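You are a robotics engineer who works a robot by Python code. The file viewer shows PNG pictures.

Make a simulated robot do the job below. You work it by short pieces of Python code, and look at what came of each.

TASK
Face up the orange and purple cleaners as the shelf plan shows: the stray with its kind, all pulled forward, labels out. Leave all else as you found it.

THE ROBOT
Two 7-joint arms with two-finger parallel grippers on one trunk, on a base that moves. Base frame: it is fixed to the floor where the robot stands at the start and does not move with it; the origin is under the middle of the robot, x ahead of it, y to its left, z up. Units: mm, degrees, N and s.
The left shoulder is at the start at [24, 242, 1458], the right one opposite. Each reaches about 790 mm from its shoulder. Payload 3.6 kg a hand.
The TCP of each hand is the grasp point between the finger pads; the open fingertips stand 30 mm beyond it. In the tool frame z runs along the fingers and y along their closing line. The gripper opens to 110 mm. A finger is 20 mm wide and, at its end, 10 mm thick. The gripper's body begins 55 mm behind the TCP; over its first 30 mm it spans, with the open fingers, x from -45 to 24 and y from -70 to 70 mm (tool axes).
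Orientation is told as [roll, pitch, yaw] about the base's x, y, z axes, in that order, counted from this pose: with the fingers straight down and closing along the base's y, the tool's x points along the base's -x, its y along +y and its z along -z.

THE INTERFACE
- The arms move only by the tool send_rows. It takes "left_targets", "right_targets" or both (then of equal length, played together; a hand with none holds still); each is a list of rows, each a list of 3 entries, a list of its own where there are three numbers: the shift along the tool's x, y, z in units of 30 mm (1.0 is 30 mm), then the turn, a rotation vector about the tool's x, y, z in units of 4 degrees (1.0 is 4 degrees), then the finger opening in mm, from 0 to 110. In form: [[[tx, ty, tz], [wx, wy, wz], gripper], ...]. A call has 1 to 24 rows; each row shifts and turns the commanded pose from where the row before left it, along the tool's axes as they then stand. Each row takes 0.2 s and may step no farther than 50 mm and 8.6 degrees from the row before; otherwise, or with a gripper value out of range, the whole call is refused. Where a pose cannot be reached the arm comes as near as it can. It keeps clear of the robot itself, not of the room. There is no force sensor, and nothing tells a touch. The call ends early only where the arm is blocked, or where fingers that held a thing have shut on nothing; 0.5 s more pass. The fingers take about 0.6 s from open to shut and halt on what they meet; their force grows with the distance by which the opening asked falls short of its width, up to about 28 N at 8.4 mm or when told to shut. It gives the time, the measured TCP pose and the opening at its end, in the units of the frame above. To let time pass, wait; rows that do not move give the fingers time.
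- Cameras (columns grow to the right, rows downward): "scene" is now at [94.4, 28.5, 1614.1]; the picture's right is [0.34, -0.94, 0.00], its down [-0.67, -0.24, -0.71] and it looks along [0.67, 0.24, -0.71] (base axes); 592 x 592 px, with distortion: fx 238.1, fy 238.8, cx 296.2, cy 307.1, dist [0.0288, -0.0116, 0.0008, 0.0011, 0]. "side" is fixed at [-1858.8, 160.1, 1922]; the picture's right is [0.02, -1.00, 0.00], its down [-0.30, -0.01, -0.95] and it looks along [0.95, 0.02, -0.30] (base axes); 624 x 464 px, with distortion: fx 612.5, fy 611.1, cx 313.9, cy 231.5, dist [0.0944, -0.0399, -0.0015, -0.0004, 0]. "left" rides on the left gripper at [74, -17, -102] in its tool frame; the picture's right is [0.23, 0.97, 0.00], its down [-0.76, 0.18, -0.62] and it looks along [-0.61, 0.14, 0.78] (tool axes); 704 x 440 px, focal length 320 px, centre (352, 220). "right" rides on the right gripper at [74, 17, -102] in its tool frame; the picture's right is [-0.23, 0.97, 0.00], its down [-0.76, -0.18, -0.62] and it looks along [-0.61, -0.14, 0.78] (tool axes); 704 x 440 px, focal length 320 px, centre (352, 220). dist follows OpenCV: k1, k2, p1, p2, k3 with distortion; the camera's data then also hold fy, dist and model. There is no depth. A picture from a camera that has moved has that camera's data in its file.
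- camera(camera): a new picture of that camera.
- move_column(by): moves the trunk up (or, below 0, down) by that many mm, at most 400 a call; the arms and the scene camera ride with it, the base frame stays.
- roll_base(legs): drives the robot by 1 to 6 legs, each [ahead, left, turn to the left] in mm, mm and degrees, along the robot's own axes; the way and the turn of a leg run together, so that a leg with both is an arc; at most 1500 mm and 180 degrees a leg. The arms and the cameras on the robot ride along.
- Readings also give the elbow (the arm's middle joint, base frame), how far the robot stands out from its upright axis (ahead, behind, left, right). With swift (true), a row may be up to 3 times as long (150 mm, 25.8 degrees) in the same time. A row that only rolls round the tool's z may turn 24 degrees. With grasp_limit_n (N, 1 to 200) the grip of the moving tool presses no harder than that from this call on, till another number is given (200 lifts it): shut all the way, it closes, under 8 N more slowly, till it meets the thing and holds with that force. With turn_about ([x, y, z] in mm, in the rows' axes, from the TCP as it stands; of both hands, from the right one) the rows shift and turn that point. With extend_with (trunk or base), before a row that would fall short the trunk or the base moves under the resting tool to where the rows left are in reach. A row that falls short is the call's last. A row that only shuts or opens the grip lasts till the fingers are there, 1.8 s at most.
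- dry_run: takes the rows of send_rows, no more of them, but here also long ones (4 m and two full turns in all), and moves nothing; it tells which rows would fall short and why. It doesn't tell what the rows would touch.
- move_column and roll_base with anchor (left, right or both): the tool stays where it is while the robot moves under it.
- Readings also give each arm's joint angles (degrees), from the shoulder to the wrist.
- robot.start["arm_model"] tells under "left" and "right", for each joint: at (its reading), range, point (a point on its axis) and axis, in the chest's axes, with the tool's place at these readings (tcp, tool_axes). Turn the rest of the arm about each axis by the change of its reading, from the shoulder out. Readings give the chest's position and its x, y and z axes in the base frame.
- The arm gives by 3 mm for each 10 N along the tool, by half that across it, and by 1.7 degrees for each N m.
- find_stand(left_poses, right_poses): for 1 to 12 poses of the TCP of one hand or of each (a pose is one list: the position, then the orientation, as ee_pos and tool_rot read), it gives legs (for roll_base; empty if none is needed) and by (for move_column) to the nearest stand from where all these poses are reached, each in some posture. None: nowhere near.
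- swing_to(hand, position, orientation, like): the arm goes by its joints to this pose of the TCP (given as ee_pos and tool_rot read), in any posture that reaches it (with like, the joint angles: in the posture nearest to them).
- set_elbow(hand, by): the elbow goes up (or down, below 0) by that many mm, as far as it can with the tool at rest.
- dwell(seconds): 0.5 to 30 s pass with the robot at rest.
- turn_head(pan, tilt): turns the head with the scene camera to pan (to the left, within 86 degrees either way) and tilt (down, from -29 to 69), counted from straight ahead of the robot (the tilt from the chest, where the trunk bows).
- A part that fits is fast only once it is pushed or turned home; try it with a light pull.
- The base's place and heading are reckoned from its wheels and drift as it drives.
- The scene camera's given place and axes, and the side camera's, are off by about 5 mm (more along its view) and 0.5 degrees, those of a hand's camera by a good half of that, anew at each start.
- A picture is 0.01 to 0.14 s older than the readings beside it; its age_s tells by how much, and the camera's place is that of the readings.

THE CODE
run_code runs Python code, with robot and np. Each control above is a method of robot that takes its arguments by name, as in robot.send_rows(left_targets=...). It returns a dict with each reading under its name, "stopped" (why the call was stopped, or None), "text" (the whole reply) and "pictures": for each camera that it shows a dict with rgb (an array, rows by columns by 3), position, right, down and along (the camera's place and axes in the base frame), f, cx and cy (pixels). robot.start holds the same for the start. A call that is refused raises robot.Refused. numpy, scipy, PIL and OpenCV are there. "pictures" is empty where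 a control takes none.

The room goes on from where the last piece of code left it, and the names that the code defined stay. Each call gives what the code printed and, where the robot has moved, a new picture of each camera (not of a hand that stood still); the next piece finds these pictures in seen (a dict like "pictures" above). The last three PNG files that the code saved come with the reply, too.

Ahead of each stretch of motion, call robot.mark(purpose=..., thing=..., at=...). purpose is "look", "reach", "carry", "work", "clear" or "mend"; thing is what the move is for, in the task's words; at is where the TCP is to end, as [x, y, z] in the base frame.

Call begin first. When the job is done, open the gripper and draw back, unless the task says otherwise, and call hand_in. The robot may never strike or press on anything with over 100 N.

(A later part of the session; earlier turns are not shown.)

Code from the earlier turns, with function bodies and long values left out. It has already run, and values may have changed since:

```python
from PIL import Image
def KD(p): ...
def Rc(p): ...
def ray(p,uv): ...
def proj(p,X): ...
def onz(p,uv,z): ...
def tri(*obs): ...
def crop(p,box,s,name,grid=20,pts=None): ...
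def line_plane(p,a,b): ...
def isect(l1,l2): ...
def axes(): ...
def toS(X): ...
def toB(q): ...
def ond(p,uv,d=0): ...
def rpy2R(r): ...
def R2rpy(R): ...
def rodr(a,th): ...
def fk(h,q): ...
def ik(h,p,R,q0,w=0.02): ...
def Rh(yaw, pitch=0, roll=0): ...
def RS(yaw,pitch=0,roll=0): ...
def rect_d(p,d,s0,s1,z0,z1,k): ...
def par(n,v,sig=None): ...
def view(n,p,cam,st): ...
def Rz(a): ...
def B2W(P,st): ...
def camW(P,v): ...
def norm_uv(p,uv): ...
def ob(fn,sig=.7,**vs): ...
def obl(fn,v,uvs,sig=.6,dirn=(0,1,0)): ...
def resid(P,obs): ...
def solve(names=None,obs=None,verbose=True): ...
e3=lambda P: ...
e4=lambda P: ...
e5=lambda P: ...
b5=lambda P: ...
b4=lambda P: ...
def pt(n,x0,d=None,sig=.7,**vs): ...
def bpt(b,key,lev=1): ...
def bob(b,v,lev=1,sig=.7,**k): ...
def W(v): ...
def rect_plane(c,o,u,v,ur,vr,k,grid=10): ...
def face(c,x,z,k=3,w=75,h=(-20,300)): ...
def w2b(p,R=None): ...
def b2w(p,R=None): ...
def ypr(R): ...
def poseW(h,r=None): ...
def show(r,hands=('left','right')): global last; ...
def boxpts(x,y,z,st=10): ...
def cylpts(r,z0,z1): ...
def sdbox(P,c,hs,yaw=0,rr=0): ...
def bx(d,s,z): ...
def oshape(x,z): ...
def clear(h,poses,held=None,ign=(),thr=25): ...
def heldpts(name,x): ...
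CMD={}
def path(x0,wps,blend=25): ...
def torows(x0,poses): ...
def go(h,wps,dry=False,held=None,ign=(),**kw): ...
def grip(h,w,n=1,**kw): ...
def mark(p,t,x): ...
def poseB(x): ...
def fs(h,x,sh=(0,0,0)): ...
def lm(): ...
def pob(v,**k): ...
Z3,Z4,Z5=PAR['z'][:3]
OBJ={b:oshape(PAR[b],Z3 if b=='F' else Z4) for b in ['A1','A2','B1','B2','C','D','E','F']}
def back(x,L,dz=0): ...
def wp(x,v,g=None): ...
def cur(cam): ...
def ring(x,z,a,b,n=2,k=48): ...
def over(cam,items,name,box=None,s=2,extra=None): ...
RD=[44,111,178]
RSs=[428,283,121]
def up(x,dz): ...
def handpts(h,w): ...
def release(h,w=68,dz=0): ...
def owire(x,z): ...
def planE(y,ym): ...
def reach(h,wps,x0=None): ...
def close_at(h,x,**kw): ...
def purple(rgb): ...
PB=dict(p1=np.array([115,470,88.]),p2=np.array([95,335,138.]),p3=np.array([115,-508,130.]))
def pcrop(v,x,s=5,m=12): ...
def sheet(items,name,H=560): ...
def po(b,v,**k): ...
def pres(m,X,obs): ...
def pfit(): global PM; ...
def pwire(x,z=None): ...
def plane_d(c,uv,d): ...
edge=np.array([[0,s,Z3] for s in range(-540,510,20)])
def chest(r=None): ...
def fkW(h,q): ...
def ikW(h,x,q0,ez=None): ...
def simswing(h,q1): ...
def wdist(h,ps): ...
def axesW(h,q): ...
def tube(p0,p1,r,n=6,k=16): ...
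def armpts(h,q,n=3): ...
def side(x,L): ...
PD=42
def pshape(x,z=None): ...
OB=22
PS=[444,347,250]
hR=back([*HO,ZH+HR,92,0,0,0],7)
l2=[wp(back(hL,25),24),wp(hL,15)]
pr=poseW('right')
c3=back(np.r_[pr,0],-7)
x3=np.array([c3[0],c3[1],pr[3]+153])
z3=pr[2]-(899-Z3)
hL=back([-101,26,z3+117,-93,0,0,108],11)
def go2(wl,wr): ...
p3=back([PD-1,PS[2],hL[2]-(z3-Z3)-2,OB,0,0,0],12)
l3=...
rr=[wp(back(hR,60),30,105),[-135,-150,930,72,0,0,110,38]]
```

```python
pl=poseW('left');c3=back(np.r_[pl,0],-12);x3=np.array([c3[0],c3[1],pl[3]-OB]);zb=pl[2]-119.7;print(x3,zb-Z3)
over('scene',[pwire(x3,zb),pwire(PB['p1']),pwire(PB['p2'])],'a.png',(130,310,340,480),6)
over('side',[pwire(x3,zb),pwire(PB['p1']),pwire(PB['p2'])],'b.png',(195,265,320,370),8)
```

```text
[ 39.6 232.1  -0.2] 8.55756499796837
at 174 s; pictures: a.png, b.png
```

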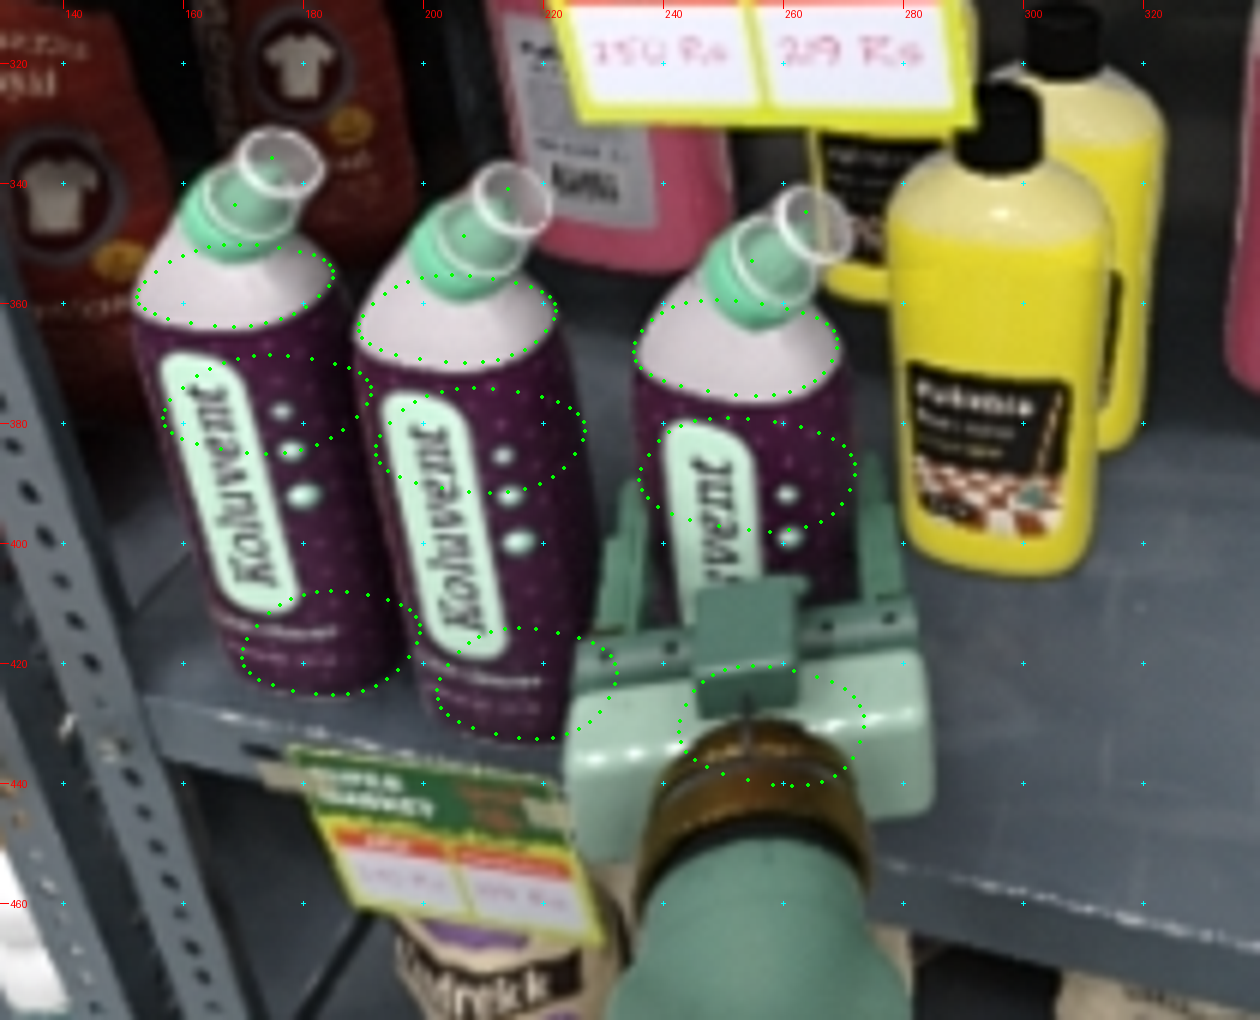

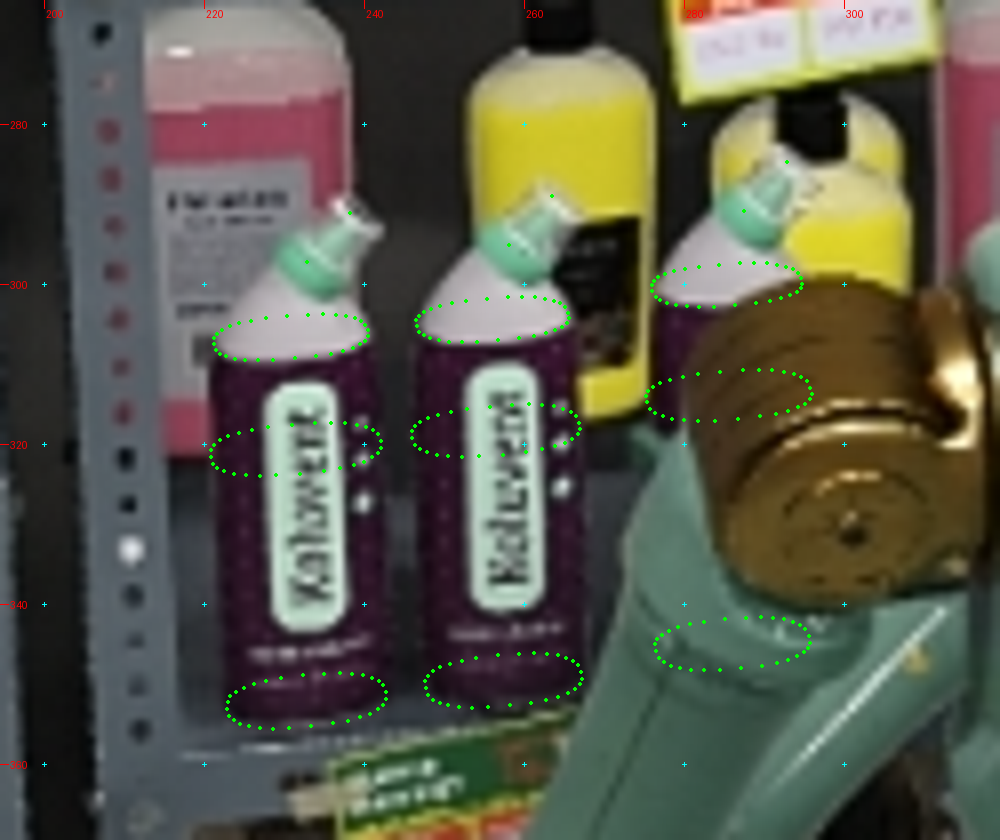

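```python
p3[2]=853;p3[0]+=1;p3[1]+=1
go('left',[wp(up(p3,10),12),wp(p3,7)])
print(poseW('left')[2]-119.7-Z3)
l4=[wp(back(p3,58,2),22,84),[-70,205,865,5,0,0,90,32],[-125,190,875,-35,0,0,110,38]]
x=CMD['left'].copy();x[6]=84;OBJ['p3']=pshape([PD,251,0]);clear('left',path(x,l4));assert reach('left',l4,x)
mark('clear','purple cleaner in the third place',l4[-1])
release('left',84);go('left',l4)
```

```text
stopped: None t 175.1 chestW [-461.9   25.4 1096.4]
  left [ 30.8 246.6 856.2  21.8  -0.2  -0.2] grip 76.8 q [29.2, 24.3, -43.7, 110.0, -32.7, -83.4, 100.7] elb [-347.   379.5  815.9]
  err [-0.1  0.1  3.2 -0.2 -0.2 -0.2]
0.7575649979684158
  clearance {('fing', 'p2'): (6.3, 0), ('fing', 'p3'): (2.3, 0)}
12 every row is in reach
stopped: None t 175.8 chestW [-461.6   25.5 1096.1]
  left [ 29.4 245.9 853.6  21.8  -0.1  -0.2] grip 83.9 q [29.2, 24.3, -43.8, 109.8, -32.8, -83.4, 100.8] elb [-349.8  379.7  815.6]
stopped: None t 178.6 chestW [-461.1   26.1 1096.8]
  left [-125.1  190.2  875.8  -34.9    0.2   -0.3] grip 108.6 q [21.5, 67.0, -57.0, 137.9, -58.5, -37.6, 119.1] elb [-410.4  545.6  952.6]
  err [-0.1  0.2  0.8  0.1  0.2 -0.3]
at 179 s; pictures: scene, right, left, side
```

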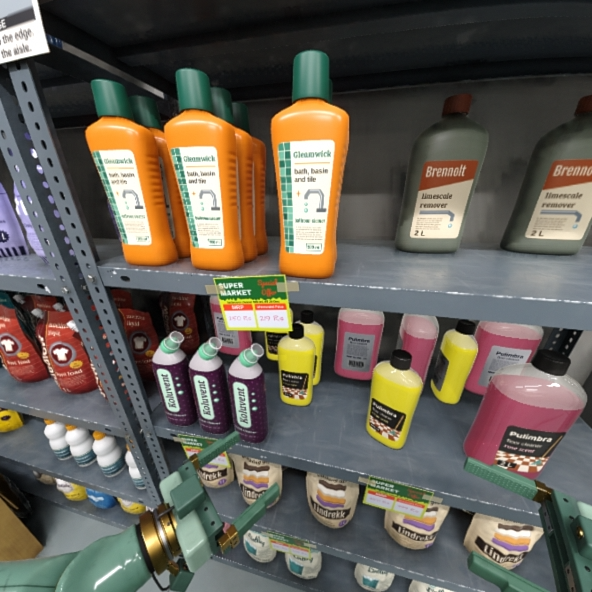

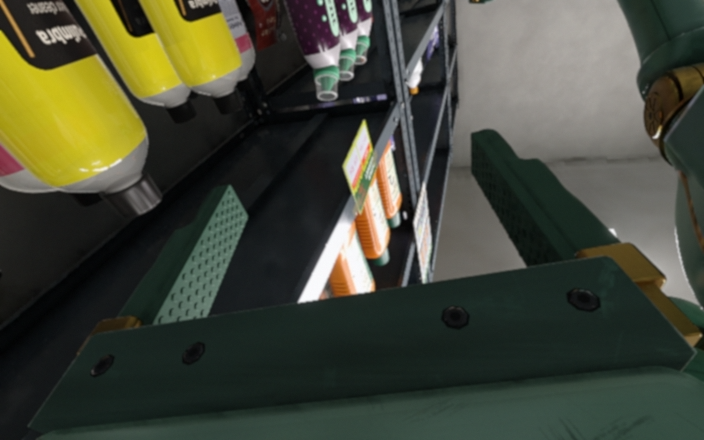

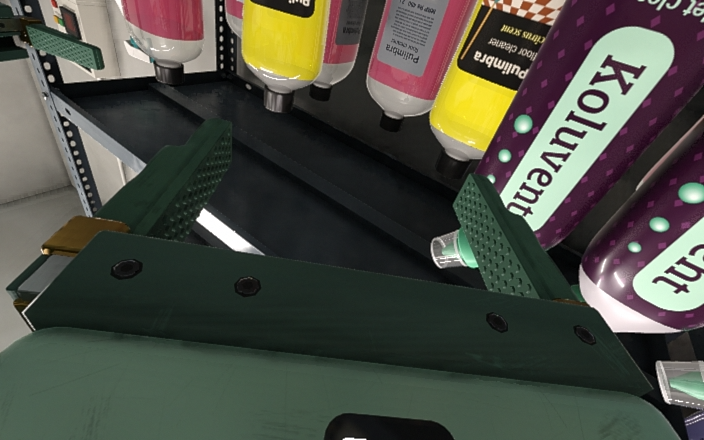

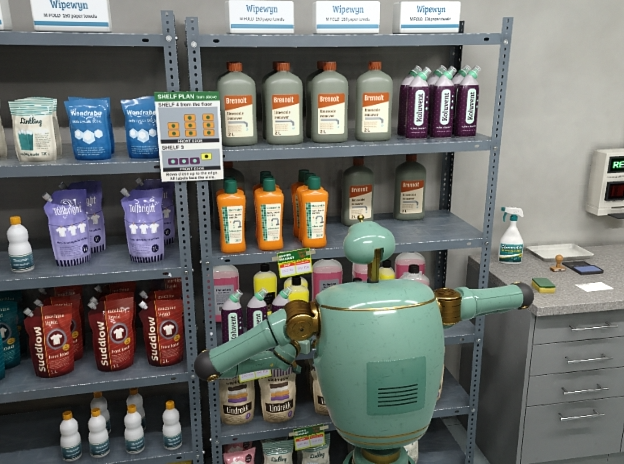

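```python
PB['p3']=np.array([PD,251,0.])
e4_=np.array([[0,s,Z4] for s in range(-540,510,20)])
over('scene',[pwire(PB[b]) for b in PB]+[owire([RD[0],s,0],Z4) for s in RSs]+[edge,e4_,ring([170,165,0],Z3+3,27,46,3.3),ring([107,-77,-24],Z3+3,27,46,3.3)],'a.png',(60,30,450,480),3)
sheet([(W('sd4'),(190,50,520,400),None),(cur('side'),(190,50,520,400),None)],'b.png',900)
Image.fromarray(np.vstack([rect_plane(c,[0,0,Z3+4],[0,-1,0],[1,0,0],(-520,520),(-30,220),1.4,20) for c in(W('sc4'),cur('scene'))])).save('c.png')
import os;os.remove('/tmp/t.png');Image.open('a.png').save('a.png')
```

```text
at 179 s; pictures: b.png, c.png, a.png
```

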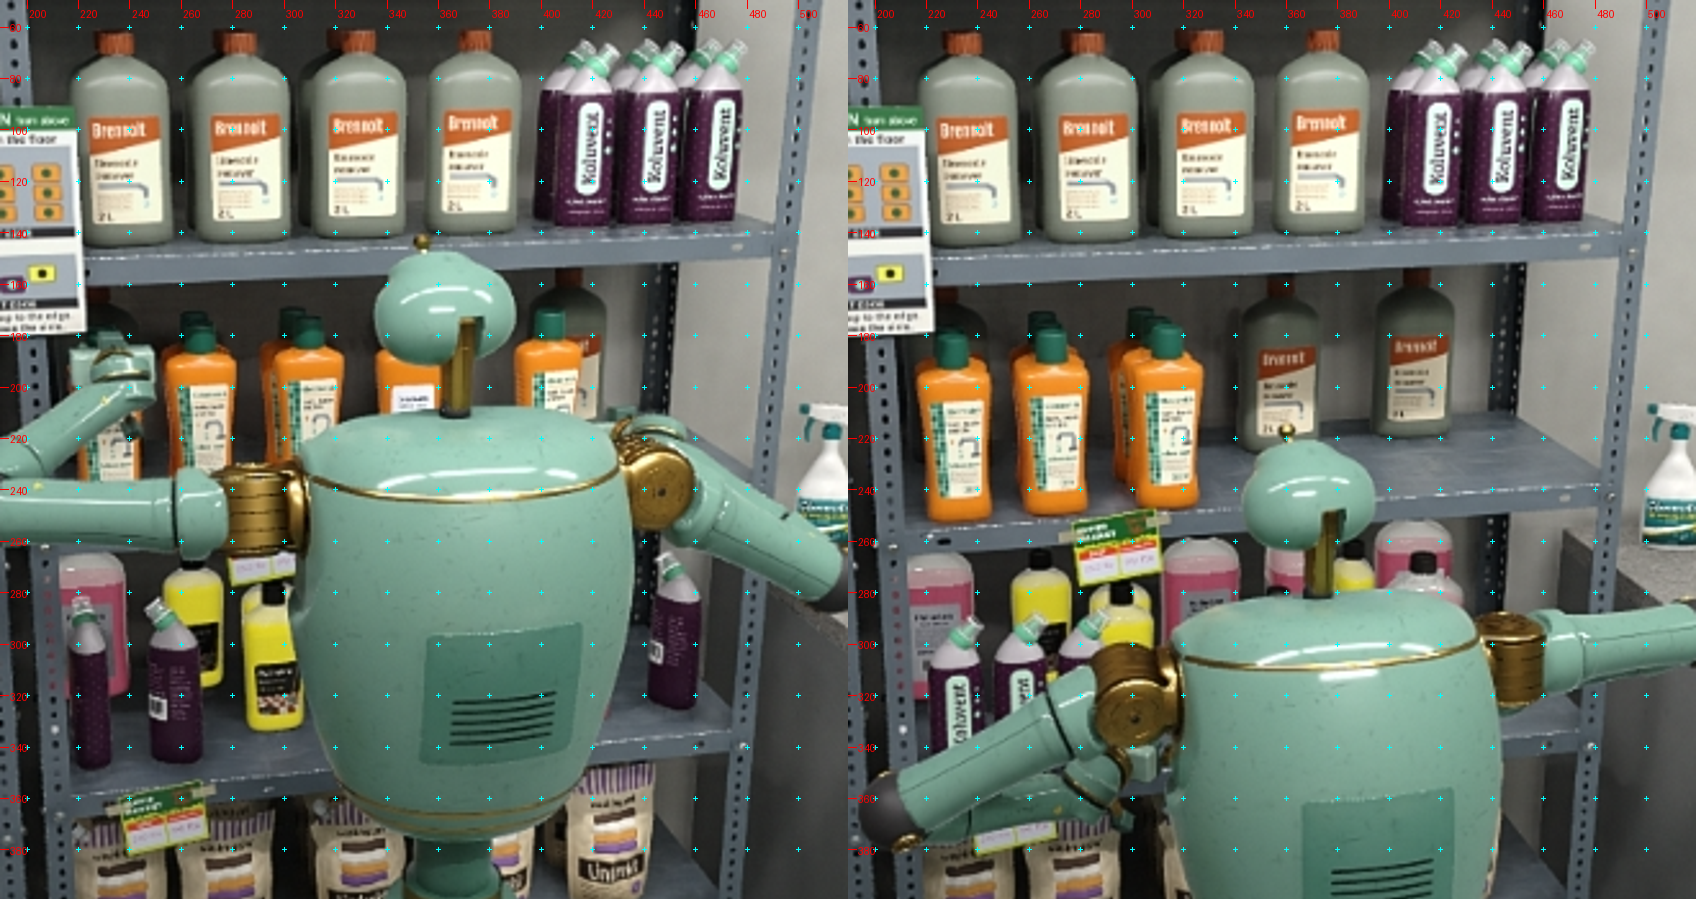

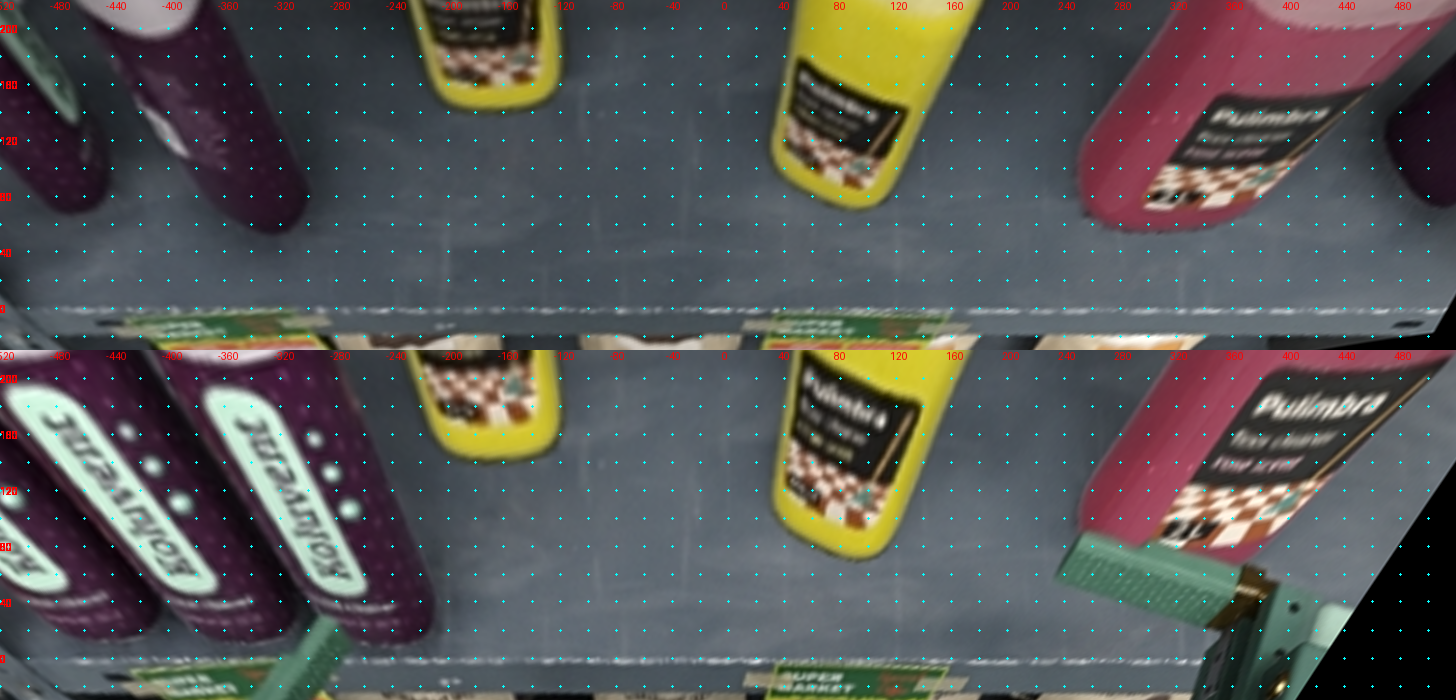

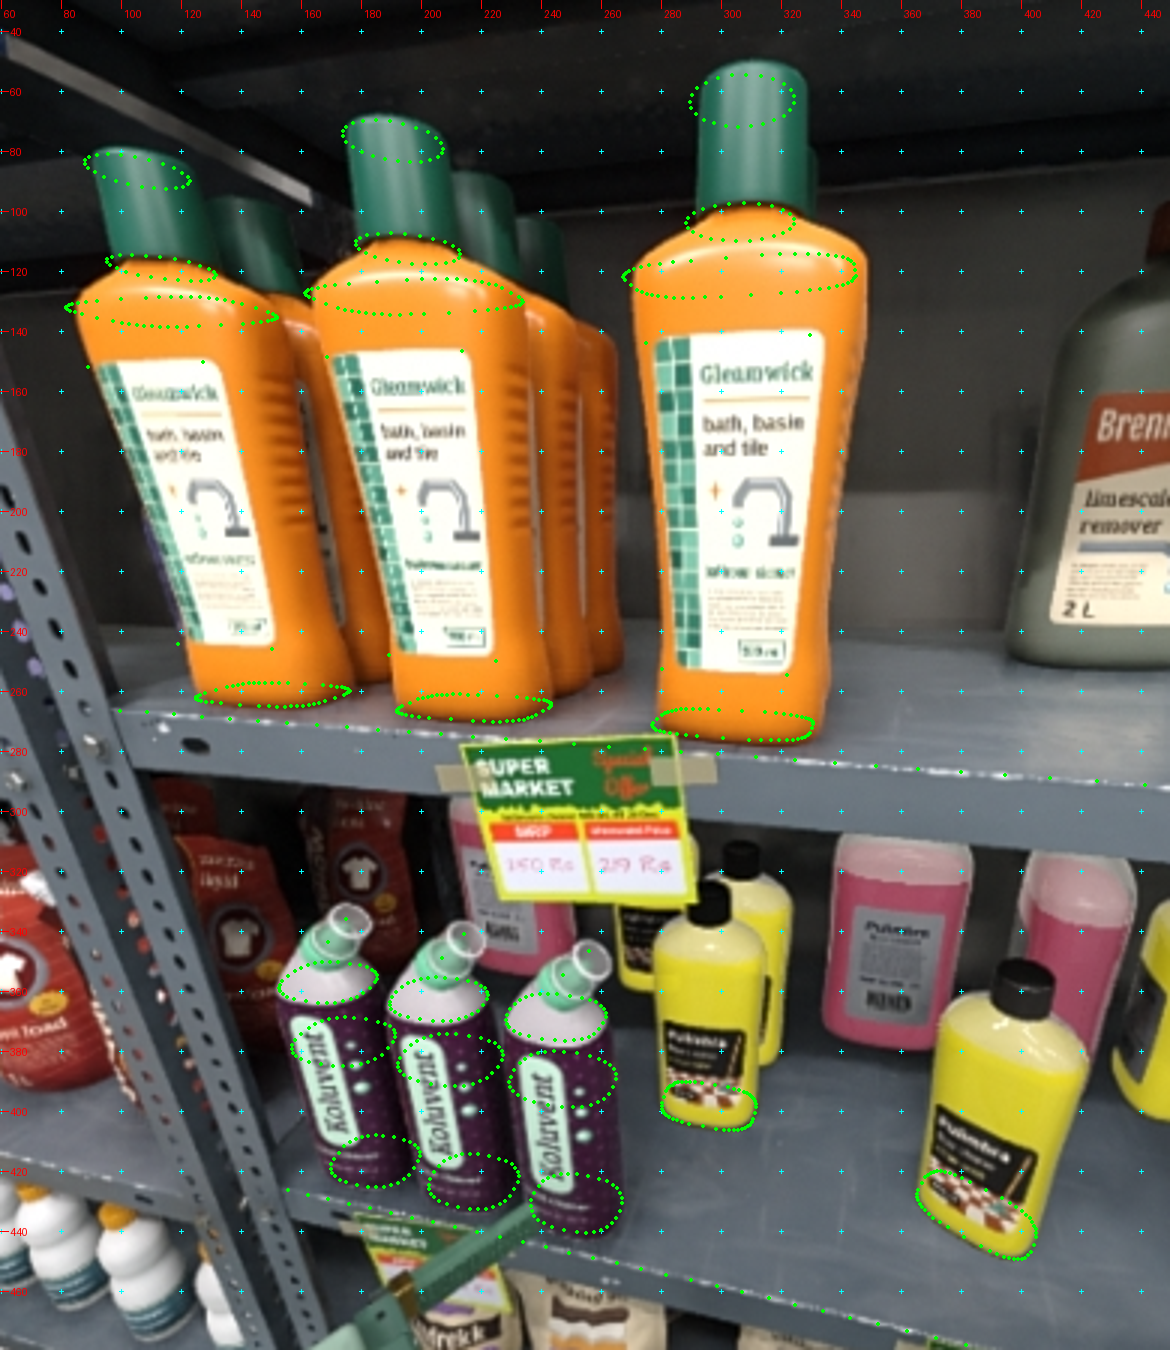

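Request:
hand_in()

```text
Handed in.
```

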